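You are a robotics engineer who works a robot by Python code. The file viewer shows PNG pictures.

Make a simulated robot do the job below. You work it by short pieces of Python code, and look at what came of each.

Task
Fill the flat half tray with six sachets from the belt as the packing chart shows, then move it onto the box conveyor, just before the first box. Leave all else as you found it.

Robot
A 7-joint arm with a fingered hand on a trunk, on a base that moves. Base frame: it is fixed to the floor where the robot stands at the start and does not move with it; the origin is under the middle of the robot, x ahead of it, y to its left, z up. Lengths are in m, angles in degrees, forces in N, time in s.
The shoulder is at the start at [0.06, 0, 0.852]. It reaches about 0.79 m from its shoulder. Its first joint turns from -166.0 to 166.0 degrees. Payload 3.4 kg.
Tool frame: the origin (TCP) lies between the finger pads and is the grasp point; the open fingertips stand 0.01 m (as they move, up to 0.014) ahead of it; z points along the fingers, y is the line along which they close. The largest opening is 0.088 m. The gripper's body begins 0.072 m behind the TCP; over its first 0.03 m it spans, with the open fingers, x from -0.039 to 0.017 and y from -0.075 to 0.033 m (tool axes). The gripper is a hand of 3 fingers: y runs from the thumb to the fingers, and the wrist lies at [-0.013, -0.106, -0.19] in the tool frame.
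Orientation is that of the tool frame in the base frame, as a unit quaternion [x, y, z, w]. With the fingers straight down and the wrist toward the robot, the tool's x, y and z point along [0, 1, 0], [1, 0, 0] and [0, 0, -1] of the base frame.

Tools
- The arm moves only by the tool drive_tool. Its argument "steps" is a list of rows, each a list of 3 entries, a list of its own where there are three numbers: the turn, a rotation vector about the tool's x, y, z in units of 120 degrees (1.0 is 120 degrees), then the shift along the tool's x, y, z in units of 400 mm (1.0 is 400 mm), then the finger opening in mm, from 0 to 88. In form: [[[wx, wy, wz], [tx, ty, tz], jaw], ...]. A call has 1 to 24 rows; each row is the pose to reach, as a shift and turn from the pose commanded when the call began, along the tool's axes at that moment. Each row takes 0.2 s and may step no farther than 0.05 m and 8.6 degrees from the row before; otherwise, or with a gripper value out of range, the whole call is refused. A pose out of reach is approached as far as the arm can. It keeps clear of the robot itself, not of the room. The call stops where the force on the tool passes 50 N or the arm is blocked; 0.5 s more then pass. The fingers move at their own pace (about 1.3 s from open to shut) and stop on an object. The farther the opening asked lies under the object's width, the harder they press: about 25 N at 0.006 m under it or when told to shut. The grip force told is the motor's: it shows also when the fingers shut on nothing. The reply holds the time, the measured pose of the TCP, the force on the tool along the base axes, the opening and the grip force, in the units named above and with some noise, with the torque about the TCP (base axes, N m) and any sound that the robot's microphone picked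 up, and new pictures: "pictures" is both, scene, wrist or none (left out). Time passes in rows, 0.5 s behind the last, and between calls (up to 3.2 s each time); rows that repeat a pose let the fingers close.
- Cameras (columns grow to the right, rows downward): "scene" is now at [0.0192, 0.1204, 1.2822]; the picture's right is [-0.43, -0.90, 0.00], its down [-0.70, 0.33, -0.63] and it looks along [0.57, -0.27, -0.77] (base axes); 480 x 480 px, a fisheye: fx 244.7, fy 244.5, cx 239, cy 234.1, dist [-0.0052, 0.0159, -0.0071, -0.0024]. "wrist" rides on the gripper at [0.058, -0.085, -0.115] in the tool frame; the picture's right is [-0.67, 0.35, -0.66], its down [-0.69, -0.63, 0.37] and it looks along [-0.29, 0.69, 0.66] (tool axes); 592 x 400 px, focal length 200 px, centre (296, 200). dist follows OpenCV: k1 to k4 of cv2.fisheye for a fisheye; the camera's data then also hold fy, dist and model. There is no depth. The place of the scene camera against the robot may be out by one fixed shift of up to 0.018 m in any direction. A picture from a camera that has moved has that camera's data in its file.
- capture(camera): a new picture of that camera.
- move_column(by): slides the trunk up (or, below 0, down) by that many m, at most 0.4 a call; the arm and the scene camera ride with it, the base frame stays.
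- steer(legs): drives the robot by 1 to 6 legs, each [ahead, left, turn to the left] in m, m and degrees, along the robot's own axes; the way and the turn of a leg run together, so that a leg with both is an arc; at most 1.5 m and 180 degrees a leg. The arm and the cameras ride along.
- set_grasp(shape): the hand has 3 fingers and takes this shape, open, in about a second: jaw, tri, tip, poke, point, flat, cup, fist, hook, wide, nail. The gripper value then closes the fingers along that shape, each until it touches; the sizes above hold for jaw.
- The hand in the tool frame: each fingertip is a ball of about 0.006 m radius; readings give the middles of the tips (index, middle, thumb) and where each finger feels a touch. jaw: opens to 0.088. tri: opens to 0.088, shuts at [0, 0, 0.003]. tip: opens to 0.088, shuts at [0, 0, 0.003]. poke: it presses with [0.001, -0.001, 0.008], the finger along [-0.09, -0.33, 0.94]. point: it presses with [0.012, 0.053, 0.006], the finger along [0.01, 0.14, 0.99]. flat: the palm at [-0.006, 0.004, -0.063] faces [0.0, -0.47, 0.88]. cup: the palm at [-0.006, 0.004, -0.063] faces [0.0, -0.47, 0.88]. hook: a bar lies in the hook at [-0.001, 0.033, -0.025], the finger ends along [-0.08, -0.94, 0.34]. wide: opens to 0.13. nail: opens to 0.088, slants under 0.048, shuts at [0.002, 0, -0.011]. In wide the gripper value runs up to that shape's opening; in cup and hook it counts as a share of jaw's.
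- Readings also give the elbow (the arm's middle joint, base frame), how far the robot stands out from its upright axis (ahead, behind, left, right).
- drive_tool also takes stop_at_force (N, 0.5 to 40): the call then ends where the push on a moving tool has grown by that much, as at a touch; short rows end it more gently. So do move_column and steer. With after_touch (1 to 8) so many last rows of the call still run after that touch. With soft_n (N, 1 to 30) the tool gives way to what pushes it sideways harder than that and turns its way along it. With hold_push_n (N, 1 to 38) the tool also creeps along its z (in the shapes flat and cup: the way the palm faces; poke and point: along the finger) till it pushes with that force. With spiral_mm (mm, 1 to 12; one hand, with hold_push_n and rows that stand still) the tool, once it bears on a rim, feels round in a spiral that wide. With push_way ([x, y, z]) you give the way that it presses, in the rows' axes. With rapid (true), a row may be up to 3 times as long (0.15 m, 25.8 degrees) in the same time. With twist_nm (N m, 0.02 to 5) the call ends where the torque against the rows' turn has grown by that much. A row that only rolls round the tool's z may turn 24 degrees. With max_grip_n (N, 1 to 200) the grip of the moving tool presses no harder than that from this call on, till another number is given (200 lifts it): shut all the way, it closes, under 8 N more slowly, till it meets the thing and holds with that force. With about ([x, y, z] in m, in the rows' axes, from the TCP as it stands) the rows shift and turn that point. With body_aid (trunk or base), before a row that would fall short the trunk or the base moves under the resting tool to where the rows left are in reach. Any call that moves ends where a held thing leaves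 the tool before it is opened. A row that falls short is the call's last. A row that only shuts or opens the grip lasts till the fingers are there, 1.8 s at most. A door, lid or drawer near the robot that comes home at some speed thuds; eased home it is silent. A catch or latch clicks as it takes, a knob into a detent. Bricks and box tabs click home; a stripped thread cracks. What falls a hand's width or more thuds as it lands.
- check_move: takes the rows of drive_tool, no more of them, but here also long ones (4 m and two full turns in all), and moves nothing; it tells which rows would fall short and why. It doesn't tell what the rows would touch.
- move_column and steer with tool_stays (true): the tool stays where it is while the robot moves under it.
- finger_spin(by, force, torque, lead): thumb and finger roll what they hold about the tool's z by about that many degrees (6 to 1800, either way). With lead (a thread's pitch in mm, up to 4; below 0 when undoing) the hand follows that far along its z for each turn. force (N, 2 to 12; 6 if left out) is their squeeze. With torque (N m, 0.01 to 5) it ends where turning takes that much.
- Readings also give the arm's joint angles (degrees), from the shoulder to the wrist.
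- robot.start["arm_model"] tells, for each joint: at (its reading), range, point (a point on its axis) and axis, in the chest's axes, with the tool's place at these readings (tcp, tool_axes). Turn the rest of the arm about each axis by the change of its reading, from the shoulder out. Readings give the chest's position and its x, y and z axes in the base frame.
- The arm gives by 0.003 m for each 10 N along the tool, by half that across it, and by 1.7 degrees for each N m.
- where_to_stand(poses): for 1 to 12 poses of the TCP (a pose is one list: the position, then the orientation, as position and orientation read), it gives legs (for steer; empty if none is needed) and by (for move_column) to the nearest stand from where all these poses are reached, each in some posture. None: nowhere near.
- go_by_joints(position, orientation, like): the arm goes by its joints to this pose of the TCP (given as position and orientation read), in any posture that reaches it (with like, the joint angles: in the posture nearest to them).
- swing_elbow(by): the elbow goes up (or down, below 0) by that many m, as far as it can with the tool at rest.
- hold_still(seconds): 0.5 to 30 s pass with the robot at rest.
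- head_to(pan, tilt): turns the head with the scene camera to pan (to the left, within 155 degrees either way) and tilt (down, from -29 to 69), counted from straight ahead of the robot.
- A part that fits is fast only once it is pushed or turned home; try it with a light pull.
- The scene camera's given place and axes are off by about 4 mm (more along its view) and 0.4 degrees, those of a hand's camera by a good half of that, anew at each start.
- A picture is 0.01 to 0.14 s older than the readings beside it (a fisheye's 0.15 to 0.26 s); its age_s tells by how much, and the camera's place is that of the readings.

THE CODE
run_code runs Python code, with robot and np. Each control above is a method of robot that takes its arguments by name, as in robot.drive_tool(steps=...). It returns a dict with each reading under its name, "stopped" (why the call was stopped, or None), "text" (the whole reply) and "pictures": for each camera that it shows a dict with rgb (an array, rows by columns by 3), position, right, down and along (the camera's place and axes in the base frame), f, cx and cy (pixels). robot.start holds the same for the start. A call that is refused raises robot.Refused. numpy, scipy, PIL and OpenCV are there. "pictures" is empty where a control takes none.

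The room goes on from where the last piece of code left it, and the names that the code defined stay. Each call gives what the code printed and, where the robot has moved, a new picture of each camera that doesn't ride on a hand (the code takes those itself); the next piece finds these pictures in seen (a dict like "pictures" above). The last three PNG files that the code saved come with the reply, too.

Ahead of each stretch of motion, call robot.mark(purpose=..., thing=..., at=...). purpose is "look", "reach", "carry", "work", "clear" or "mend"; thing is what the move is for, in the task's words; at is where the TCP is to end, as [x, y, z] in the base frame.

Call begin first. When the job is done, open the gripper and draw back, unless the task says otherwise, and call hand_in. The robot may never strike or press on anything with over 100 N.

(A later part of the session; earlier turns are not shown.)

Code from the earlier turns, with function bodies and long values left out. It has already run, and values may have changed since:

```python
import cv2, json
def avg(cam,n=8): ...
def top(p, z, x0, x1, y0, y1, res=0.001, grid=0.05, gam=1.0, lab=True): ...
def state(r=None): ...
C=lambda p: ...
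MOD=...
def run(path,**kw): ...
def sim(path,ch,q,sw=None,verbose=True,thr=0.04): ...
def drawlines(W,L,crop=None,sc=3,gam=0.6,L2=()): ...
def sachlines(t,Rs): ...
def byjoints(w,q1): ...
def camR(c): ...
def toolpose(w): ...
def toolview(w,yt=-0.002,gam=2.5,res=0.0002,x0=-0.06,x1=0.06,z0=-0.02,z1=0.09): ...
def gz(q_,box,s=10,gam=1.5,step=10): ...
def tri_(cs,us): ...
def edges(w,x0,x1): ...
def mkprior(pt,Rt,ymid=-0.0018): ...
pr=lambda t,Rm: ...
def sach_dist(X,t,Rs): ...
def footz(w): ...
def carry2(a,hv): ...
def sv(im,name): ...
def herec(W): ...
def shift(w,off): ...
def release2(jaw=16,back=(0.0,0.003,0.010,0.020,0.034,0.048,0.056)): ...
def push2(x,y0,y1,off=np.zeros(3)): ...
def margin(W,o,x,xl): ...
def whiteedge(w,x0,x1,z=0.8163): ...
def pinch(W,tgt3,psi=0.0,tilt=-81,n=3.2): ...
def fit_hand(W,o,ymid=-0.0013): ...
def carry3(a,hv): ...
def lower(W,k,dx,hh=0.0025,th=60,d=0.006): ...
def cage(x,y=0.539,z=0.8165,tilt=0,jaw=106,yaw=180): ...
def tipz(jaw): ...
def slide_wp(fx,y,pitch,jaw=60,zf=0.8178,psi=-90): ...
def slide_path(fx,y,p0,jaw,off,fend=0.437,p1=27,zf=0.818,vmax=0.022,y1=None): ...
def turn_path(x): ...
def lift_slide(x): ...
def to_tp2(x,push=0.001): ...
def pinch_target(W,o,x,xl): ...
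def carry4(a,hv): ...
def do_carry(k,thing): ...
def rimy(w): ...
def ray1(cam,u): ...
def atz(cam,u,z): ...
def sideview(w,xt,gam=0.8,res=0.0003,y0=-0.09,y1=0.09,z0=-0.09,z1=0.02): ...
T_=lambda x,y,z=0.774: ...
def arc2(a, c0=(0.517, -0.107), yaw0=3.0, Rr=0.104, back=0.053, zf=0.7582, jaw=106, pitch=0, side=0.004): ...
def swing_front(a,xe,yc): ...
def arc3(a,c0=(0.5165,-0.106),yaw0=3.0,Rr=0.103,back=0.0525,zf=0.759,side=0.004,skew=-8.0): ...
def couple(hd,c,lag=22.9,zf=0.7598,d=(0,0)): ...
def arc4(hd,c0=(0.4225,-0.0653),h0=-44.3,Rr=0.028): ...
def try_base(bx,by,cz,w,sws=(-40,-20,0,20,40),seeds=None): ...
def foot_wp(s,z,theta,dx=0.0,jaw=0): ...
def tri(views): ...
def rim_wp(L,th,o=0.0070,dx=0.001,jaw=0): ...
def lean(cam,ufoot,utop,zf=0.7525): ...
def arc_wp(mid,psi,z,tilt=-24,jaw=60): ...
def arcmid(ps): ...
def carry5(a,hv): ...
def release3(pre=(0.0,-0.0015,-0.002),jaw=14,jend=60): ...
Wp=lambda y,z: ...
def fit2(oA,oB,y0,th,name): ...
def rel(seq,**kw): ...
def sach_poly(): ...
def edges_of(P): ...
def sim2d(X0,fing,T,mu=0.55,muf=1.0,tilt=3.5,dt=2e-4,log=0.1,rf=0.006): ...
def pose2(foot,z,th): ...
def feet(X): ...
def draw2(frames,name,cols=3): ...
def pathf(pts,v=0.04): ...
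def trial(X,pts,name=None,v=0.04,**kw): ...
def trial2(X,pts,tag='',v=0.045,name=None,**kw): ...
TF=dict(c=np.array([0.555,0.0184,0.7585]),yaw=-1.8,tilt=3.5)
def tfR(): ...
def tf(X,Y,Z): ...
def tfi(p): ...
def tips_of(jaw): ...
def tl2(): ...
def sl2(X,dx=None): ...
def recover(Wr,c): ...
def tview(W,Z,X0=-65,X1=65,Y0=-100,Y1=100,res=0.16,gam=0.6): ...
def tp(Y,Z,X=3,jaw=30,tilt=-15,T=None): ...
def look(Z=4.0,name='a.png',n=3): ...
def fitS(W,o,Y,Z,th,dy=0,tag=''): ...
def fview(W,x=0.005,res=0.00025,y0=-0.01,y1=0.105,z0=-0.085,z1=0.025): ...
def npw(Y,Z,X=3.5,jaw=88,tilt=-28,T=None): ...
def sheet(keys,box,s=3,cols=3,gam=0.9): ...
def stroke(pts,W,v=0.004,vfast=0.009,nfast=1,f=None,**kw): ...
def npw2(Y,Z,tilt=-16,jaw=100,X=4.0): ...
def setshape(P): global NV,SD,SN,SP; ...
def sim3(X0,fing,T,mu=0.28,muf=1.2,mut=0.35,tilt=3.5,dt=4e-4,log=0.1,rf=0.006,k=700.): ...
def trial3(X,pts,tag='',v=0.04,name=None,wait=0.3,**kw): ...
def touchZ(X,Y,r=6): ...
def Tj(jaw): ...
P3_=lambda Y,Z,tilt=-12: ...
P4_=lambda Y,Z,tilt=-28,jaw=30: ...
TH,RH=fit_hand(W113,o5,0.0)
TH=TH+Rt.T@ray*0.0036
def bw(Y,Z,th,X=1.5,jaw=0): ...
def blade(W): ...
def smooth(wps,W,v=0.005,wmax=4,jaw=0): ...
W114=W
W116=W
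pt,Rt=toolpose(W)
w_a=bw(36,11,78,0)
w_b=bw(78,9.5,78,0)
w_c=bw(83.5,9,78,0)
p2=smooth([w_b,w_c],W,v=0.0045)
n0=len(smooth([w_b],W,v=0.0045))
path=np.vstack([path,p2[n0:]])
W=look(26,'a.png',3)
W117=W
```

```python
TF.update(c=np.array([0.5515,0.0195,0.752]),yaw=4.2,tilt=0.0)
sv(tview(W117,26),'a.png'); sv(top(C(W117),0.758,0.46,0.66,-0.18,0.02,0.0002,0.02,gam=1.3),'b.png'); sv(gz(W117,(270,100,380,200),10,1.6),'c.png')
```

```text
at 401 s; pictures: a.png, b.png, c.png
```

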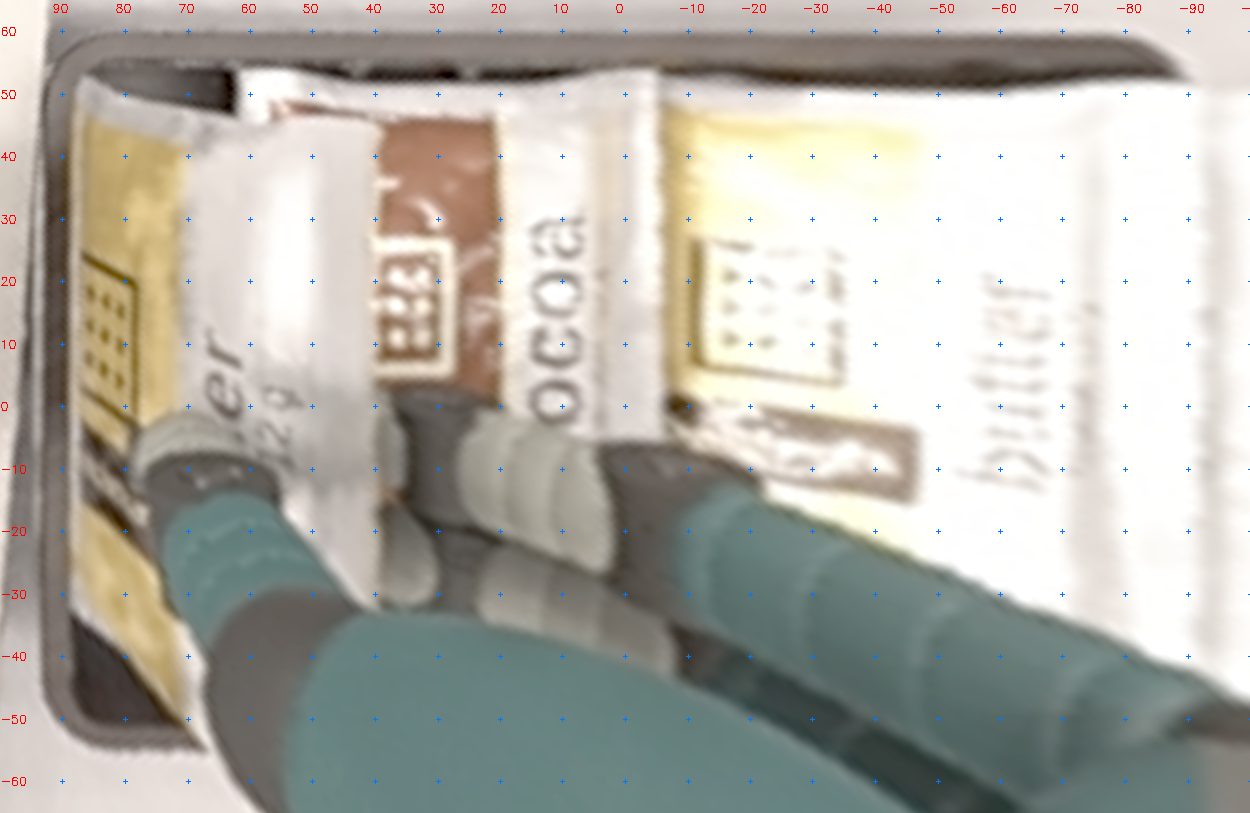

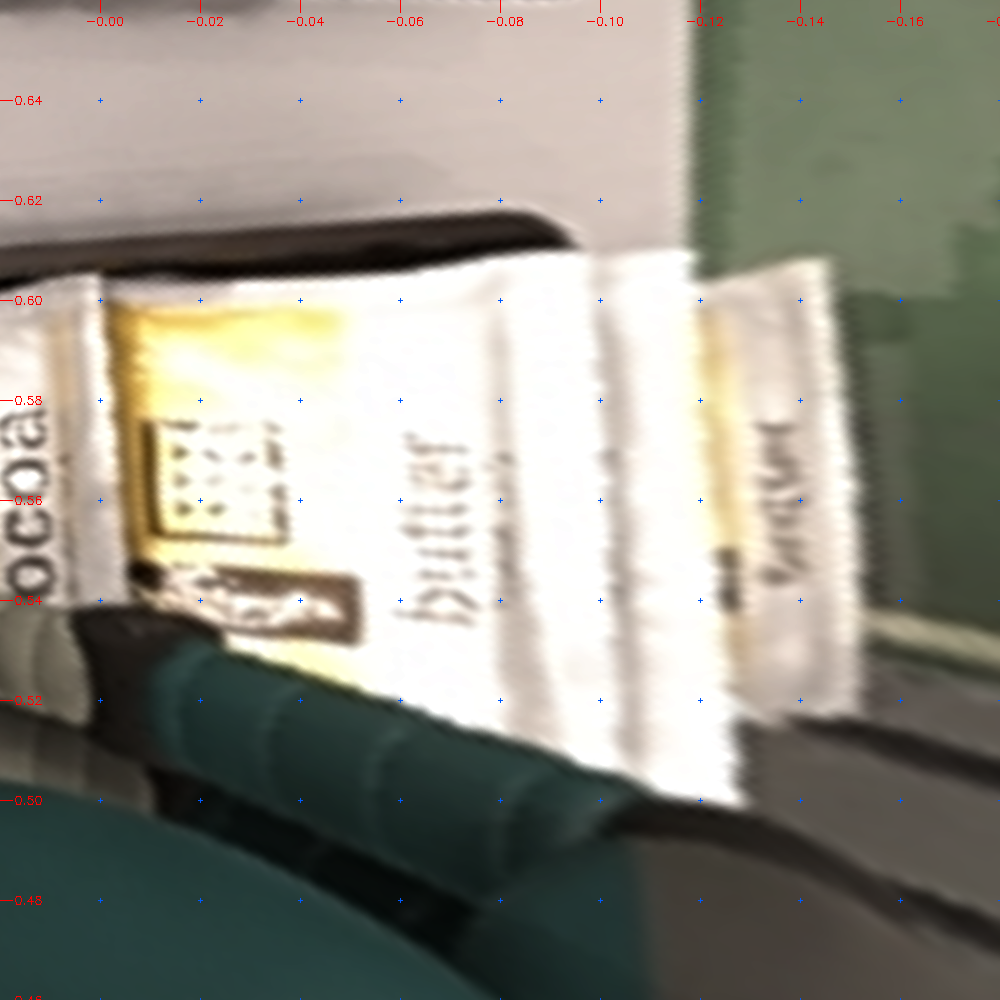

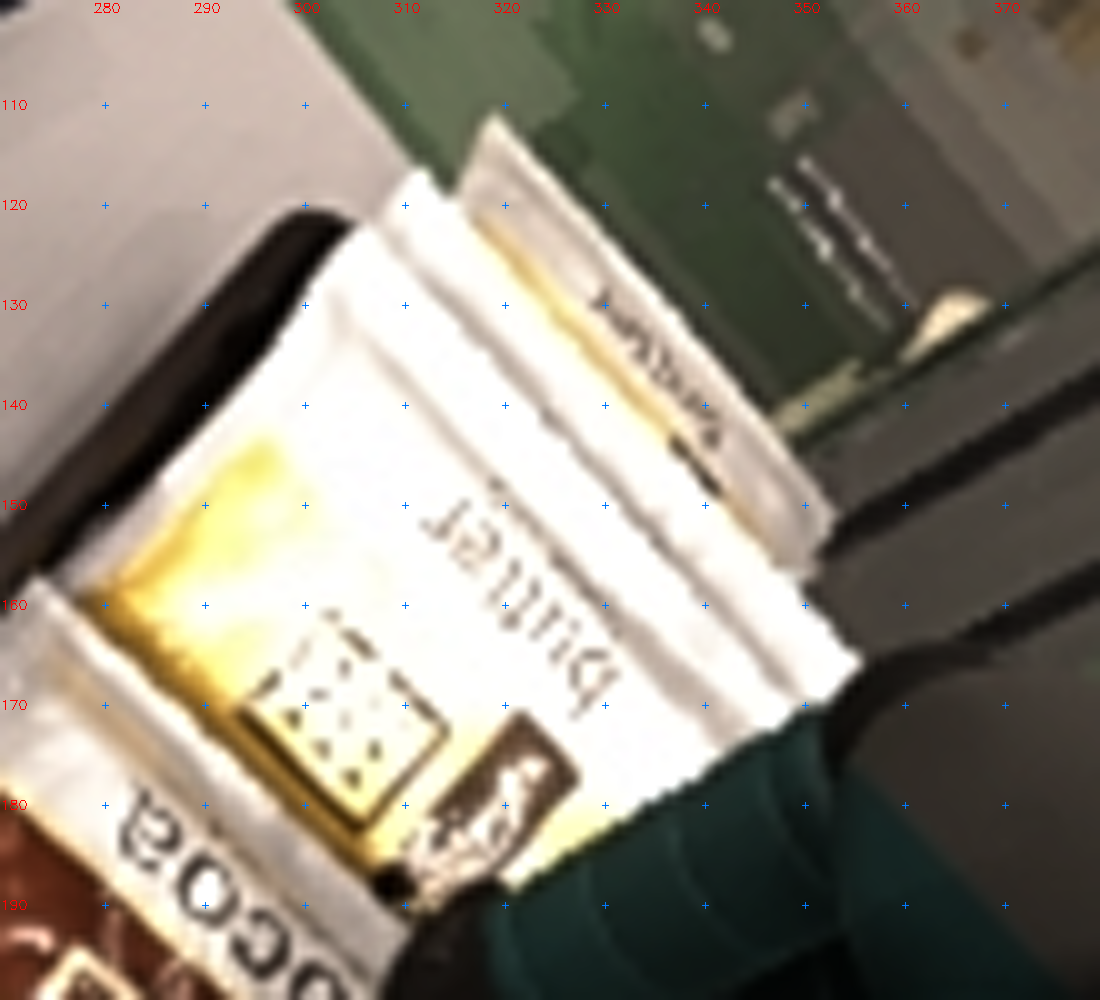

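```python
TF['c']=TF['c']+[0.0022,0.0009,0]
W=avg('wrist',6); W118=W; pt,Rt=toolpose(W); blade(W)
sv(gz(W,(210,175,350,305),9,1.2),'a.png'); sv(drawlines(W,tl2(),(200,100,380,310),5,0.9,sachlines(pt+Rt@TH,Rt@RH)),'b.png')
```

```text
blade {'c1': [-41.9, 86.4, 8.5], 'c2': [51.0, 79.7, 7.7]}
at 405 s; pictures: a.png, b.png
```

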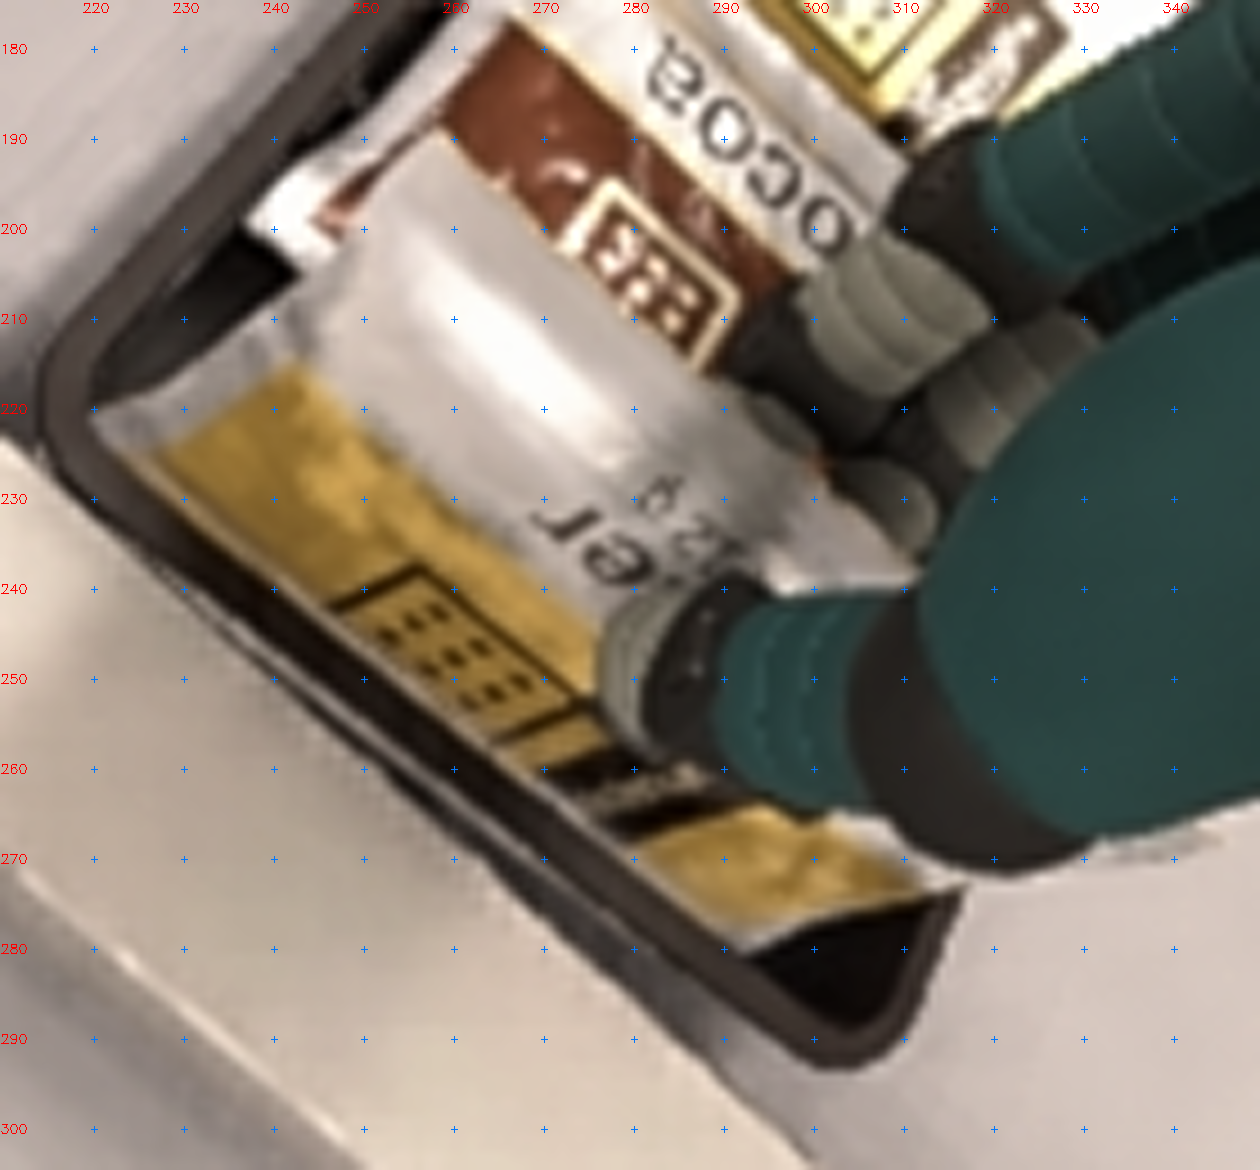

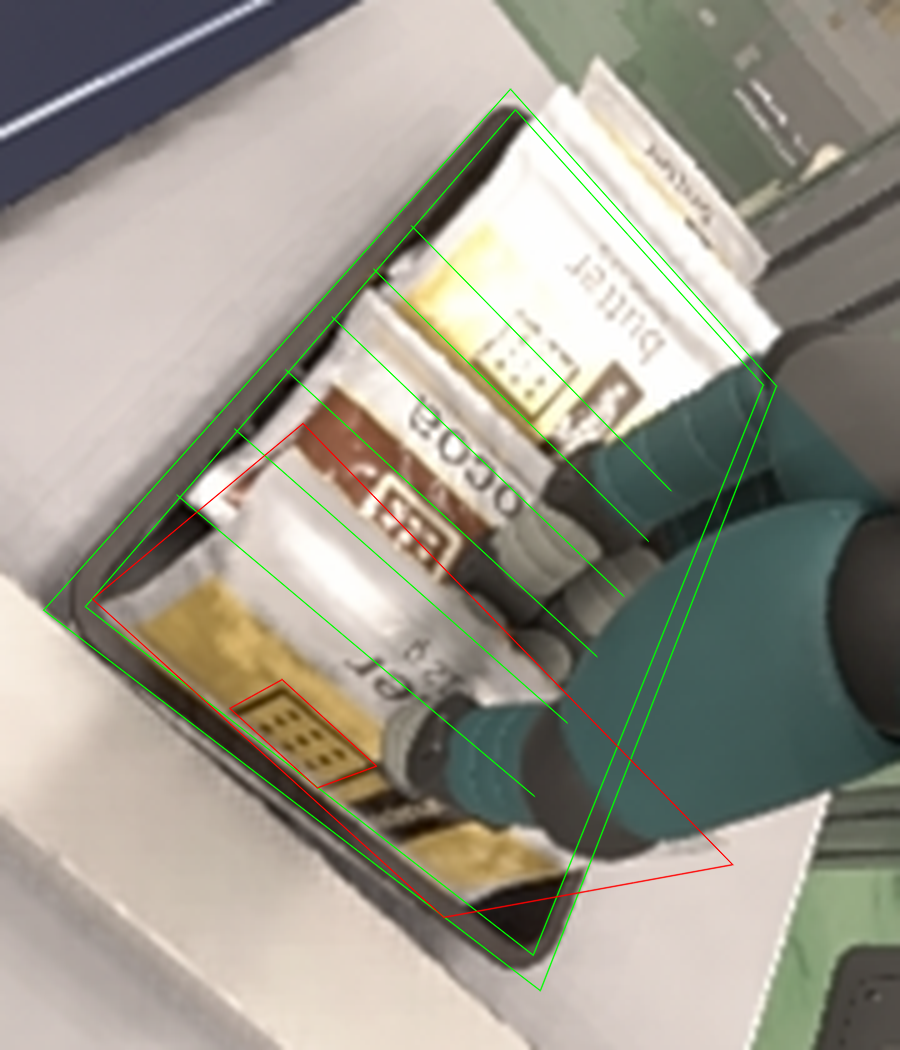

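```python
TH0,RH0=TH.copy(),RH.copy()
o5=dict(l1=(246.3,242.3),l2=(255.3,237.3),l3=(274.7,253.3),l4=(263.5,258),c3=(258.3,188.8),y4=(242.3,214.3),c2=(219.7,220.5),y2=(312,273.5),c4=(345,268.5))
TH,RH=fit_hand(W118,o5,-0.0005); pt,Rt=toolpose(W118)
ray=C(W118)['position']-(pt+Rt@TH); ray/=np.linalg.norm(ray); blade(W118); print(TH0,TH)
```

```text
res [-0.5 -0.1  0.7 -0.5  0.4 -0.5  0.1 -1.1 -1.  -0.1  1.2  0.2 -2.   1.5 -0.1  0.3  0.1  1.7  0.4]
centre in tool [-0.0019 -0.0003  0.0203] rot vs nominal (sachet xyz) [ 0.3 -0.3  1.3] pinch in sachet [ 0.0016 -0.0173  0.0026]
blade {'c1': [-43.4, 82.6, 5.4], 'c2': [49.8, 80.5, 5.2]}
[-0.0006 -0.0018  0.0177] [-0.0019 -0.0003  0.0203]
at 405 s; pictures: none, as the robot has not moved
```

```python
TH=TH+Rt.T@ray*0.0018
path=smooth([bw(72,8,82,2),bw(58,7.6,85,2),bw(38,7.6,85,2)],W118,v=0.005); print(len(path)); sim(path,*state()[2:])
robot.mark(purpose='mend',thing='cocoa sachet back into its slot',at=[float(x) for x in path[-1][:3]])
r=run(path); W=look(4.5,'a.png',4); W119=W; blade(W); pt,Rt=toolpose(W); sv(drawlines(W,tl2(),(200,70,400,310),5,0.9,sachlines(pt+Rt@TH,Rt@RH)),'b.png')
```

```text
10
 rows 10 bad 0 qend [ 34.  13.  48. 119. -46.  66. 124.] qmin [ 31.  13.  48. 117. -46.  66. 124.] qmax [ 34.  15.  50. 119. -43.  69. 129.] maxstep [1. 0. 0. 0. 1. 1. 1.] elbow [0.28 0.06 1.17]
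  near: {'rail': (0.033, 'thumb'), 'tray': (0.012, 'tip')}
t 407.8 pos [0.5549, 0.0519, 0.8136] q [0.998, 0.033, 0.01, -0.045] F [0.0, 0.1, 0.0] w 0.0061 gf 2.8 stopped None
   joints [34.1, 12.7, 47.4, 118.6, -45.7, 65.9, 123.6] elbow [0.2767, 0.0538, 1.1709] chest [0.136, 0.0809, 0.9219] base [0.1362, 0.0791, -0.3]
   >> touch: [[0.0046, 0.0032, 0.0039], [-0.0098, 0.0045, 0.0032], [-0.0001, -0.0059, 0.0035]]
   >> joints allow a turn about the tool's z of: [130.0, -60.0]
tips in tray [[8.6, 23.4, 58.3], [-6.8, 23.0, 58.0], [2.8, 42.2, 60.3]]
blade {'c1': [-43.9, 37.5, 7.9], 'c2': [49.2, 37.8, 6.9]}
at 408 s; pictures: scene, a.png, b.png
```

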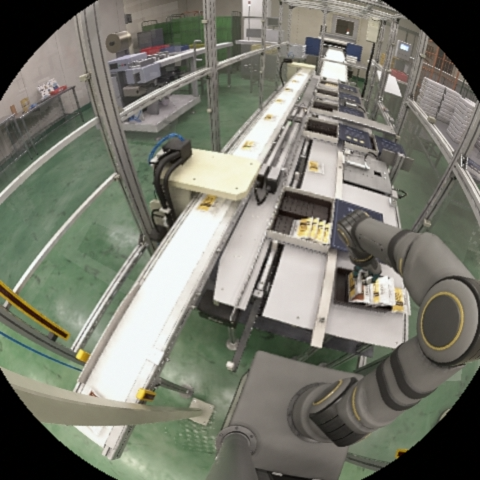

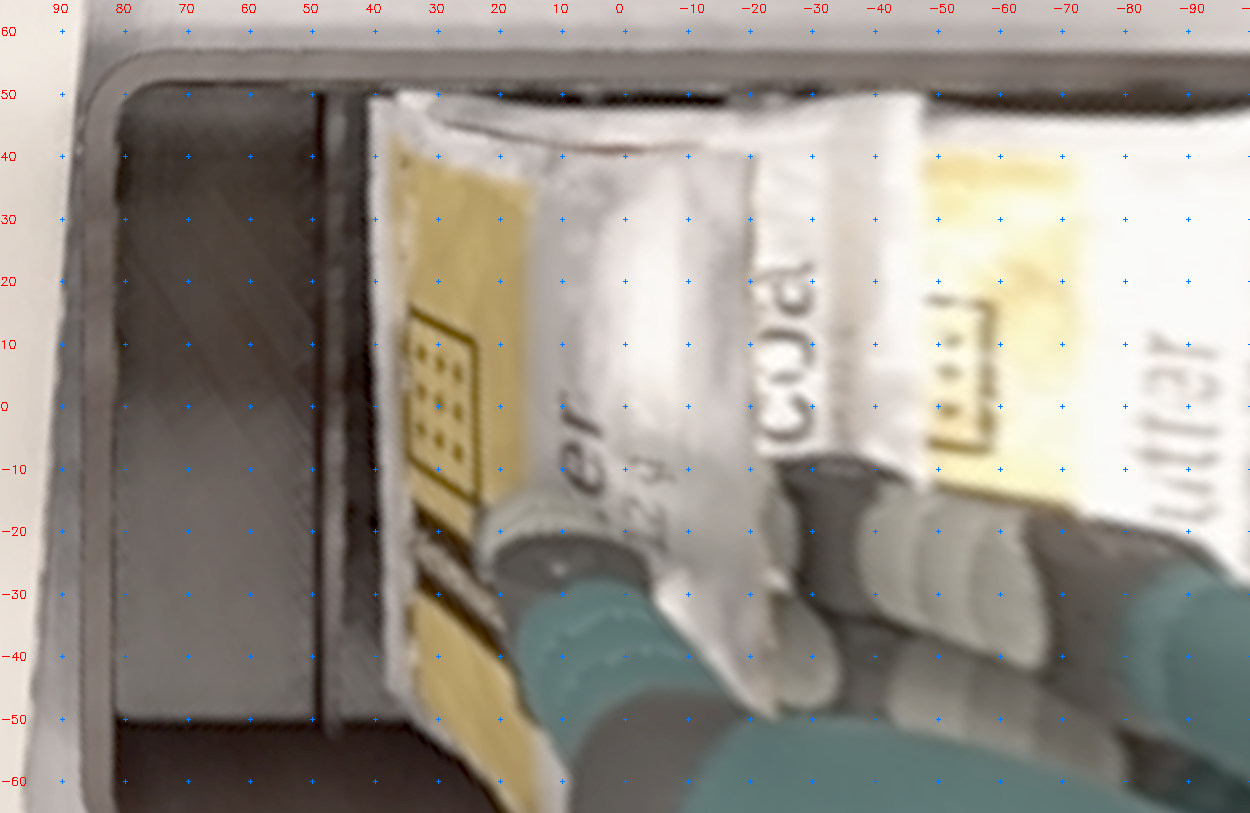

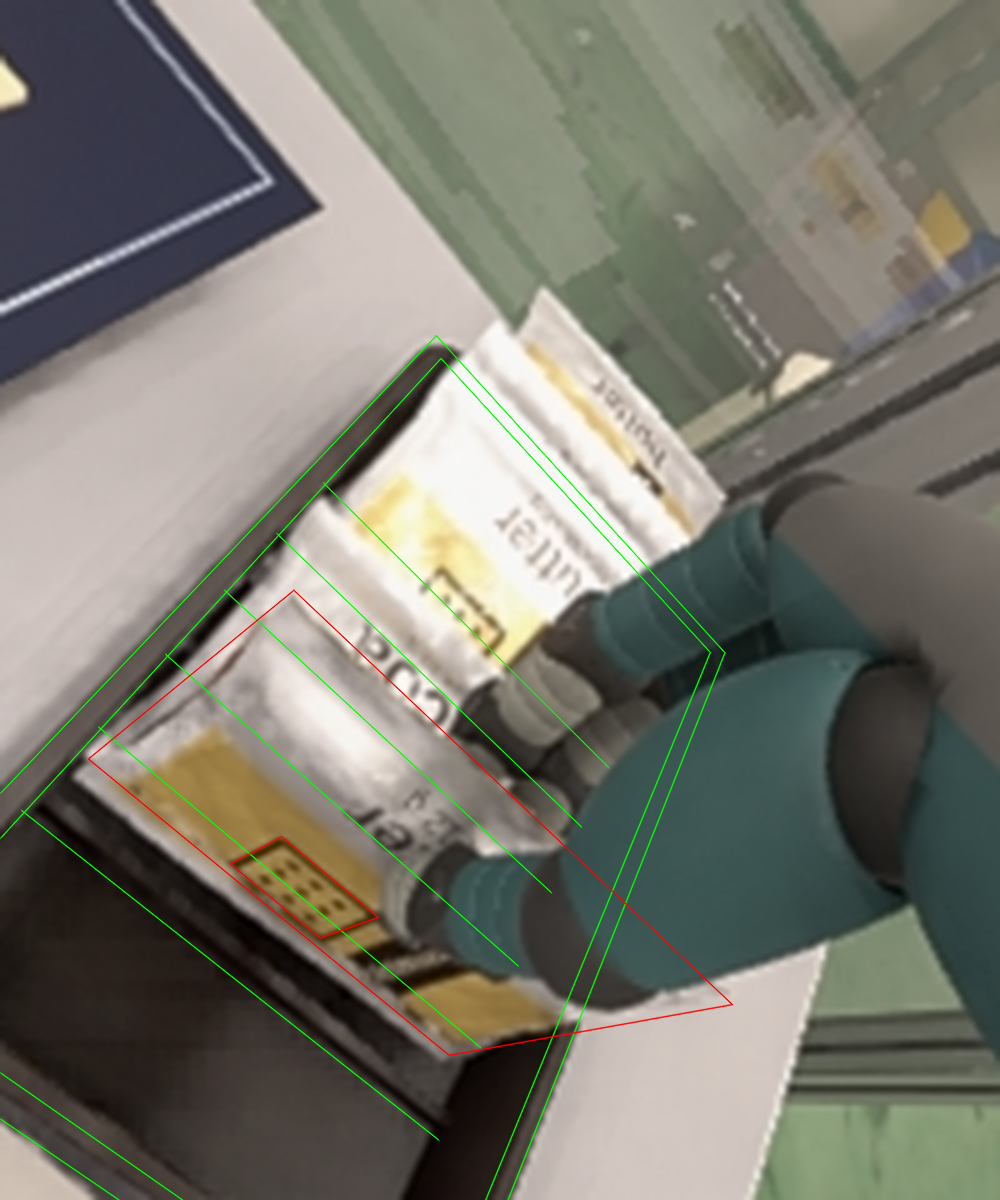

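```python
TF['c']=TF['c']+[0.0003,-0.0045,0]
path=smooth([bw(25,7.8,85,2)],W119,v=0.004); print(len(path))
robot.mark(purpose='mend',thing='cocoa sachet back into its slot',at=[float(x) for x in path[-1][:3]])
r=run(path); W=look(4.5,'a.png',4); W120=W; blade(W); pt,Rt=toolpose(W); sv(drawlines(W,tl2(),(180,70,400,330),5,0.9,sachlines(pt+Rt@TH,Rt@RH)),'b.png')
```

```text
5
t 409.9 pos [0.5547, 0.0359, 0.8139] q [0.999, 0.034, 0.007, -0.04] F [-0.8, -0.4, 0.4] w 0.0061 gf 2.7 stopped None
   joints [35.6, 12.0, 46.1, 119.1, -46.3, 64.8, 121.5] elbow [0.2715, 0.0554, 1.1737] chest [0.136, 0.0809, 0.9219] base [0.1362, 0.0791, -0.3]
   >> touch: [[0.0047, 0.0028, 0.0024], [-0.0097, 0.0036, 0.0033], [0.0, -0.0064, 0.0026]]
   >> joints allow a turn about the tool's z of: [130.0, -50.0]
tips in tray [[7.5, 11.0, 57.8], [-7.9, 10.6, 57.7], [1.7, 29.8, 59.7]]
blade {'c1': [-45.3, 24.6, 7.7], 'c2': [47.8, 24.7, 6.1]}
at 410 s; pictures: scene, a.png, b.png
```

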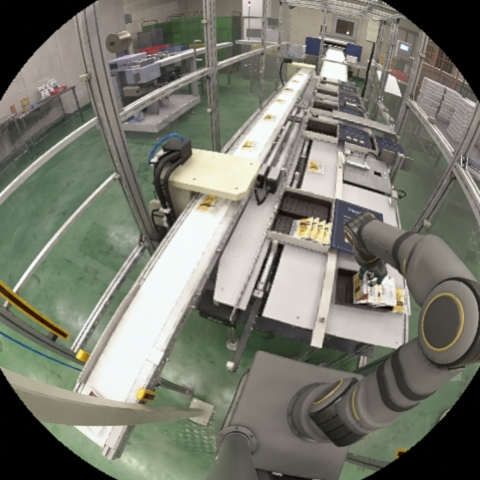

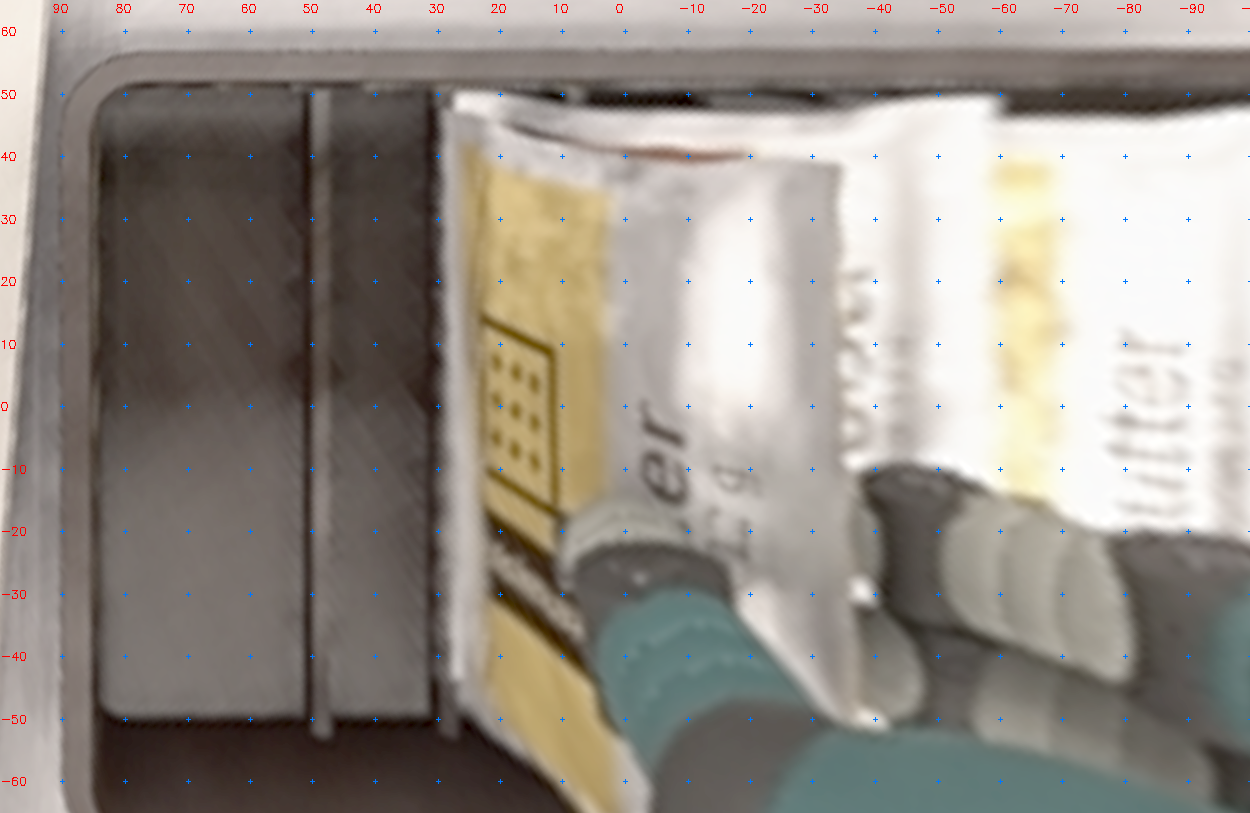

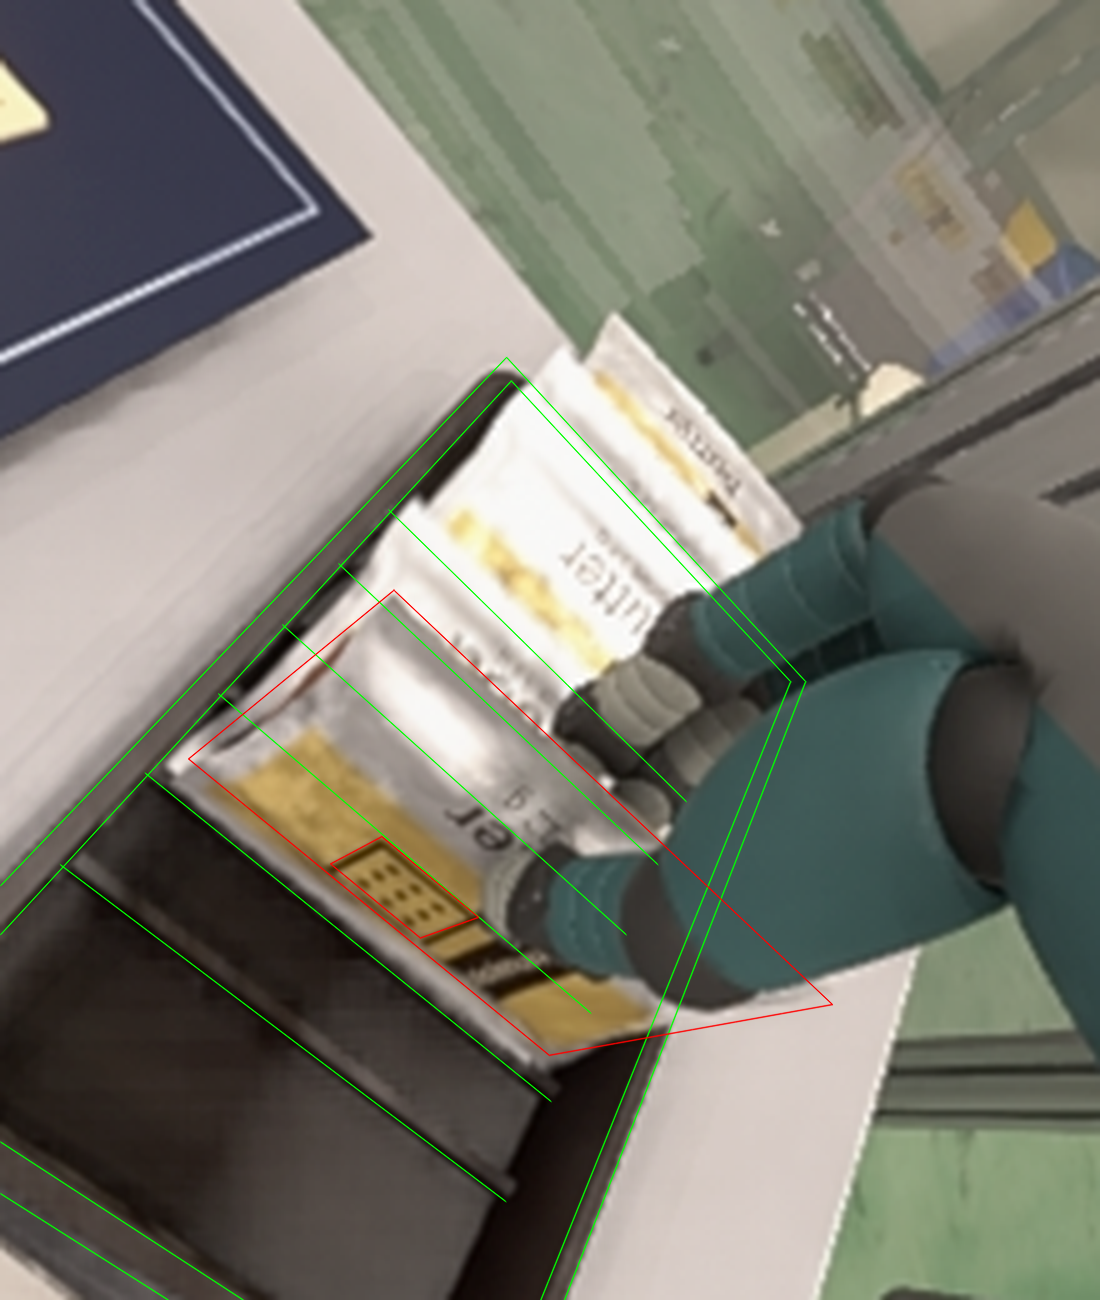

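```python
TF['c']=TF['c']+[0.0,-0.0023,0]
path=smooth([bw(27.5,9.8,85,2.5),bw(21,10,85,2.5),bw(15,9,85,2.5)],W120,v=0.0035); print(len(path))
robot.mark(purpose='mend',thing='cocoa sachet back into its slot',at=[float(x) for x in path[-1][:3]])
r=run(path); W=look(4.5,'a.png',4); W121=W; blade(W); pt,Rt=toolpose(W); sv(drawlines(W,tl2(),(180,70,400,330),5,0.9,sachlines(pt+Rt@TH,Rt@RH)),'b.png')
```

```text
5
t 412.0 pos [0.5559, 0.0224, 0.8161] q [0.999, 0.033, 0.011, -0.041] F [0.6, -0.1, 1.5] w 0.0061 gf 2.8 stopped None
   joints [36.9, 11.2, 45.1, 119.3, -46.2, 63.2, 119.7] elbow [0.2713, 0.0548, 1.175] chest [0.136, 0.0809, 0.9219] base [0.1362, 0.0791, -0.3]
   >> touch: [[0.0041, 0.0029, 0.0023], [-0.0102, 0.004, 0.0028], [0.0, -0.0059, 0.0031]]
   >> joints allow a turn about the tool's z of: [130.0, -50.0]
tips in tray [[8.4, 2.8, 60.5], [-7.0, 2.4, 60.1], [2.5, 21.6, 62.3]]
blade {'c1': [-43.9, 16.5, 9.8], 'c2': [49.2, 16.7, 9.2]}
at 413 s; pictures: scene, a.png, b.png
```

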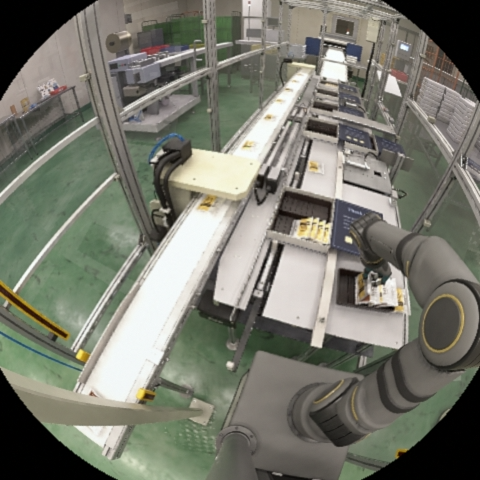

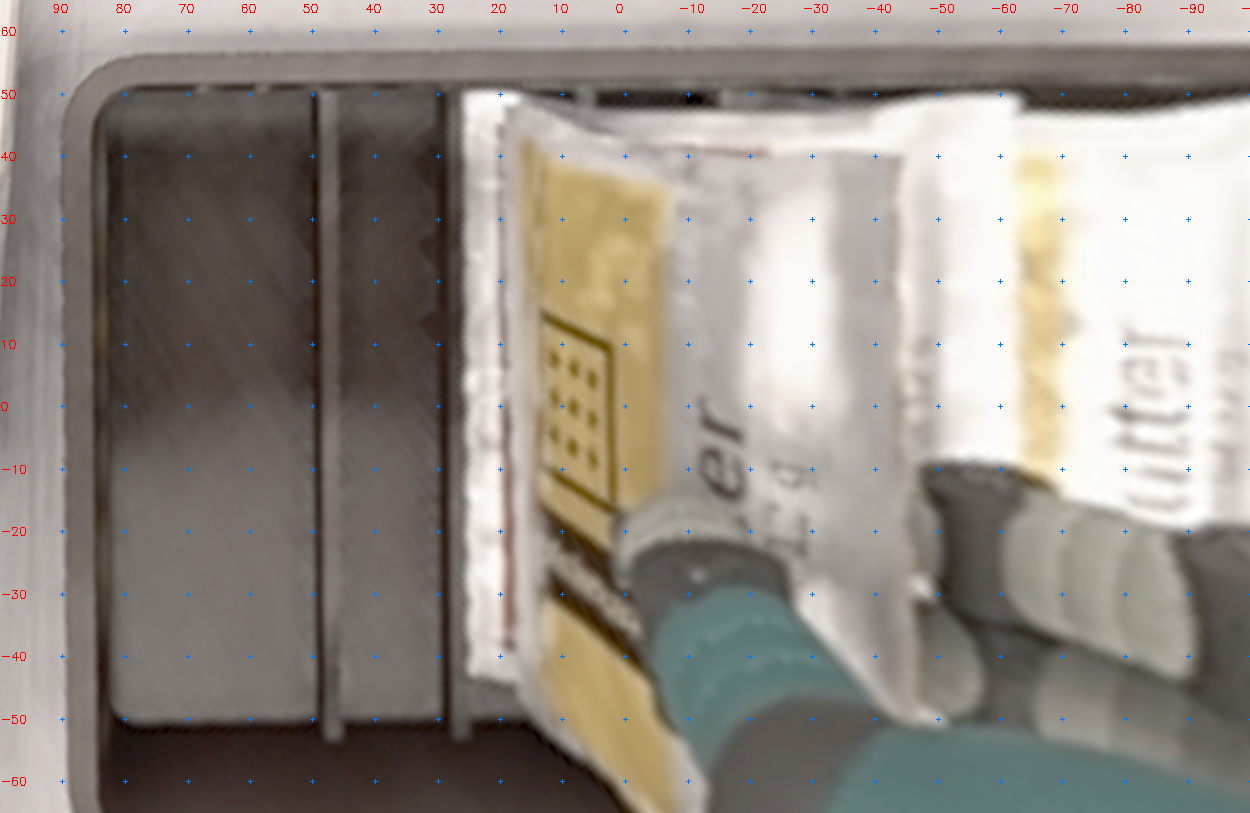

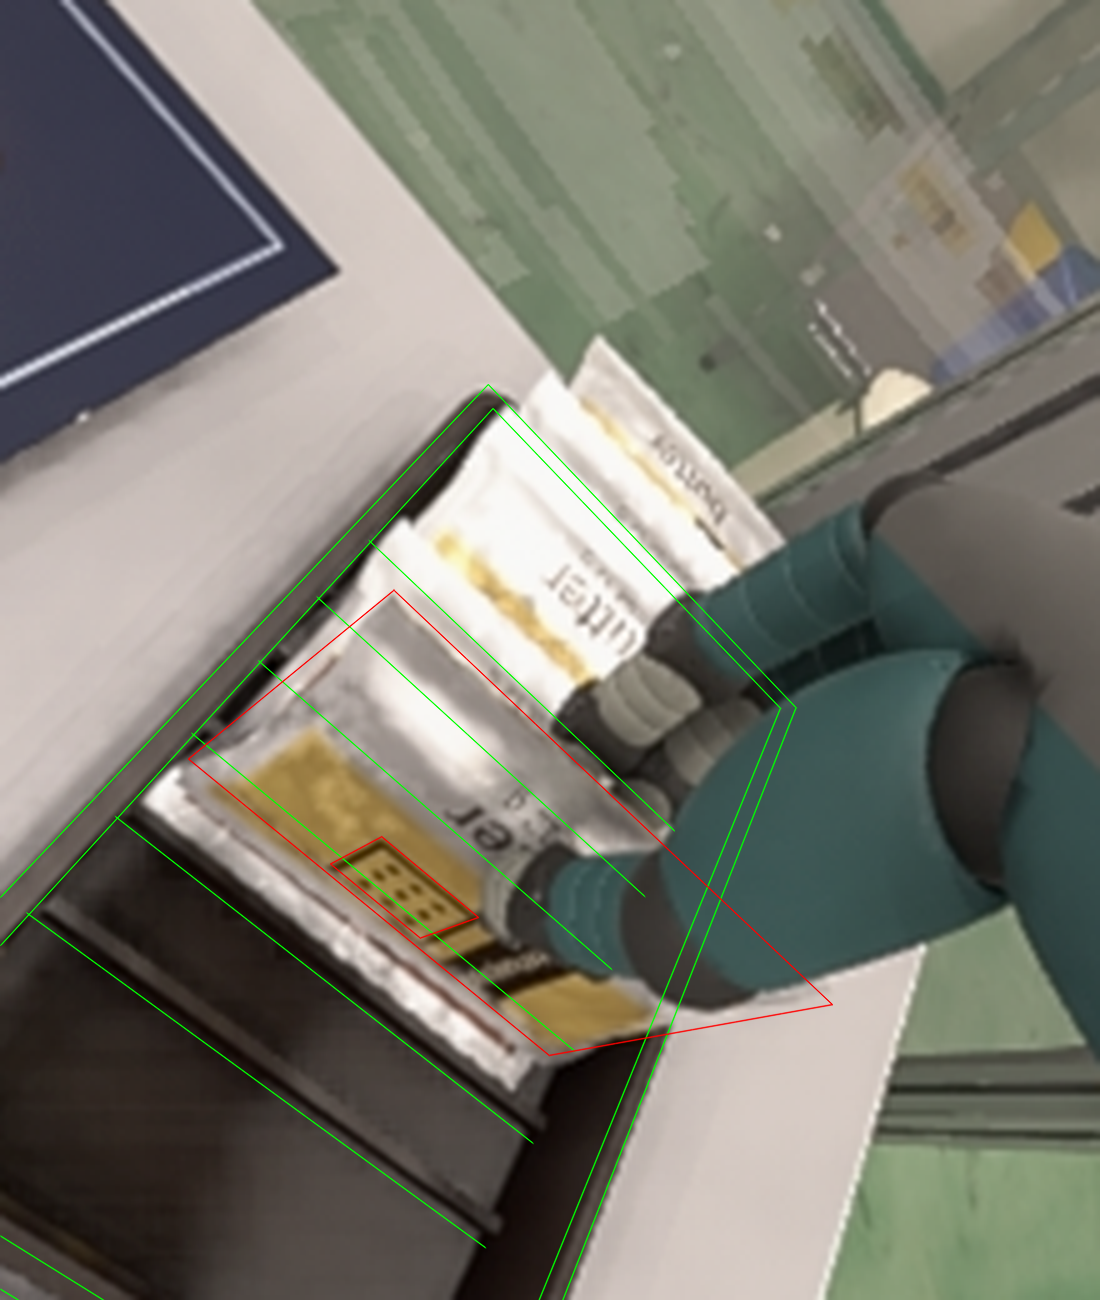

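```python
TF['c']=TF['c']+[0.0,-0.0037,0]
sv(top(C(W121),0.756,0.46,0.66,-0.18,0.02,0.0002,0.02,gam=1.3),'c.png')
W=avg('wrist',4); blade(W); pt,Rt=toolpose(W); e=0.5*sum(tfi(pt+Rt@(TH+RH@MOD[k])) for k in('c1','c2'))
path=smooth([bw(e[1]-6.5,e[2]-0.3,85,2.5)],W,v=0.0025); print(len(path))
robot.mark(purpose='mend',thing='cocoa sachet back into its slot',at=[float(x) for x in path[-1][:3]])
r=run(path); W=look(4.5,'a.png',4); W122=W; blade(W); sv(gz(W,(180,130,360,310),6,1.0),'b.png')
```

```text
blade {'c1': [-43.7, 20.1, 9.8], 'c2': [49.5, 20.4, 9.2]}
3
t 417.4 pos [0.5563, 0.0162, 0.8156] q [0.999, 0.033, 0.011, -0.041] F [-0.3, 0.0, 0.5] w 0.0061 gf 3.1 stopped None
   joints [37.6, 11.0, 44.6, 119.5, -46.4, 62.5, 118.9] elbow [0.2686, 0.0553, 1.1763] chest [0.136, 0.0809, 0.9219] base [0.1362, 0.0791, -0.3]
   >> touch: [[0.0051, 0.0036, 0.0031], [-0.0098, 0.0044, 0.003], [-0.0001, -0.0065, 0.0036]]
   >> joints allow a turn about the tool's z of: [130.0, -50.0]
tips in tray [[8.4, -0.9, 60.0], [-7.0, -1.3, 59.7], [2.6, 17.9, 61.8]]
blade {'c1': [-44.0, 12.8, 9.4], 'c2': [49.2, 13.0, 8.6]}
at 418 s; pictures: scene, c.png, a.png, b.png
```

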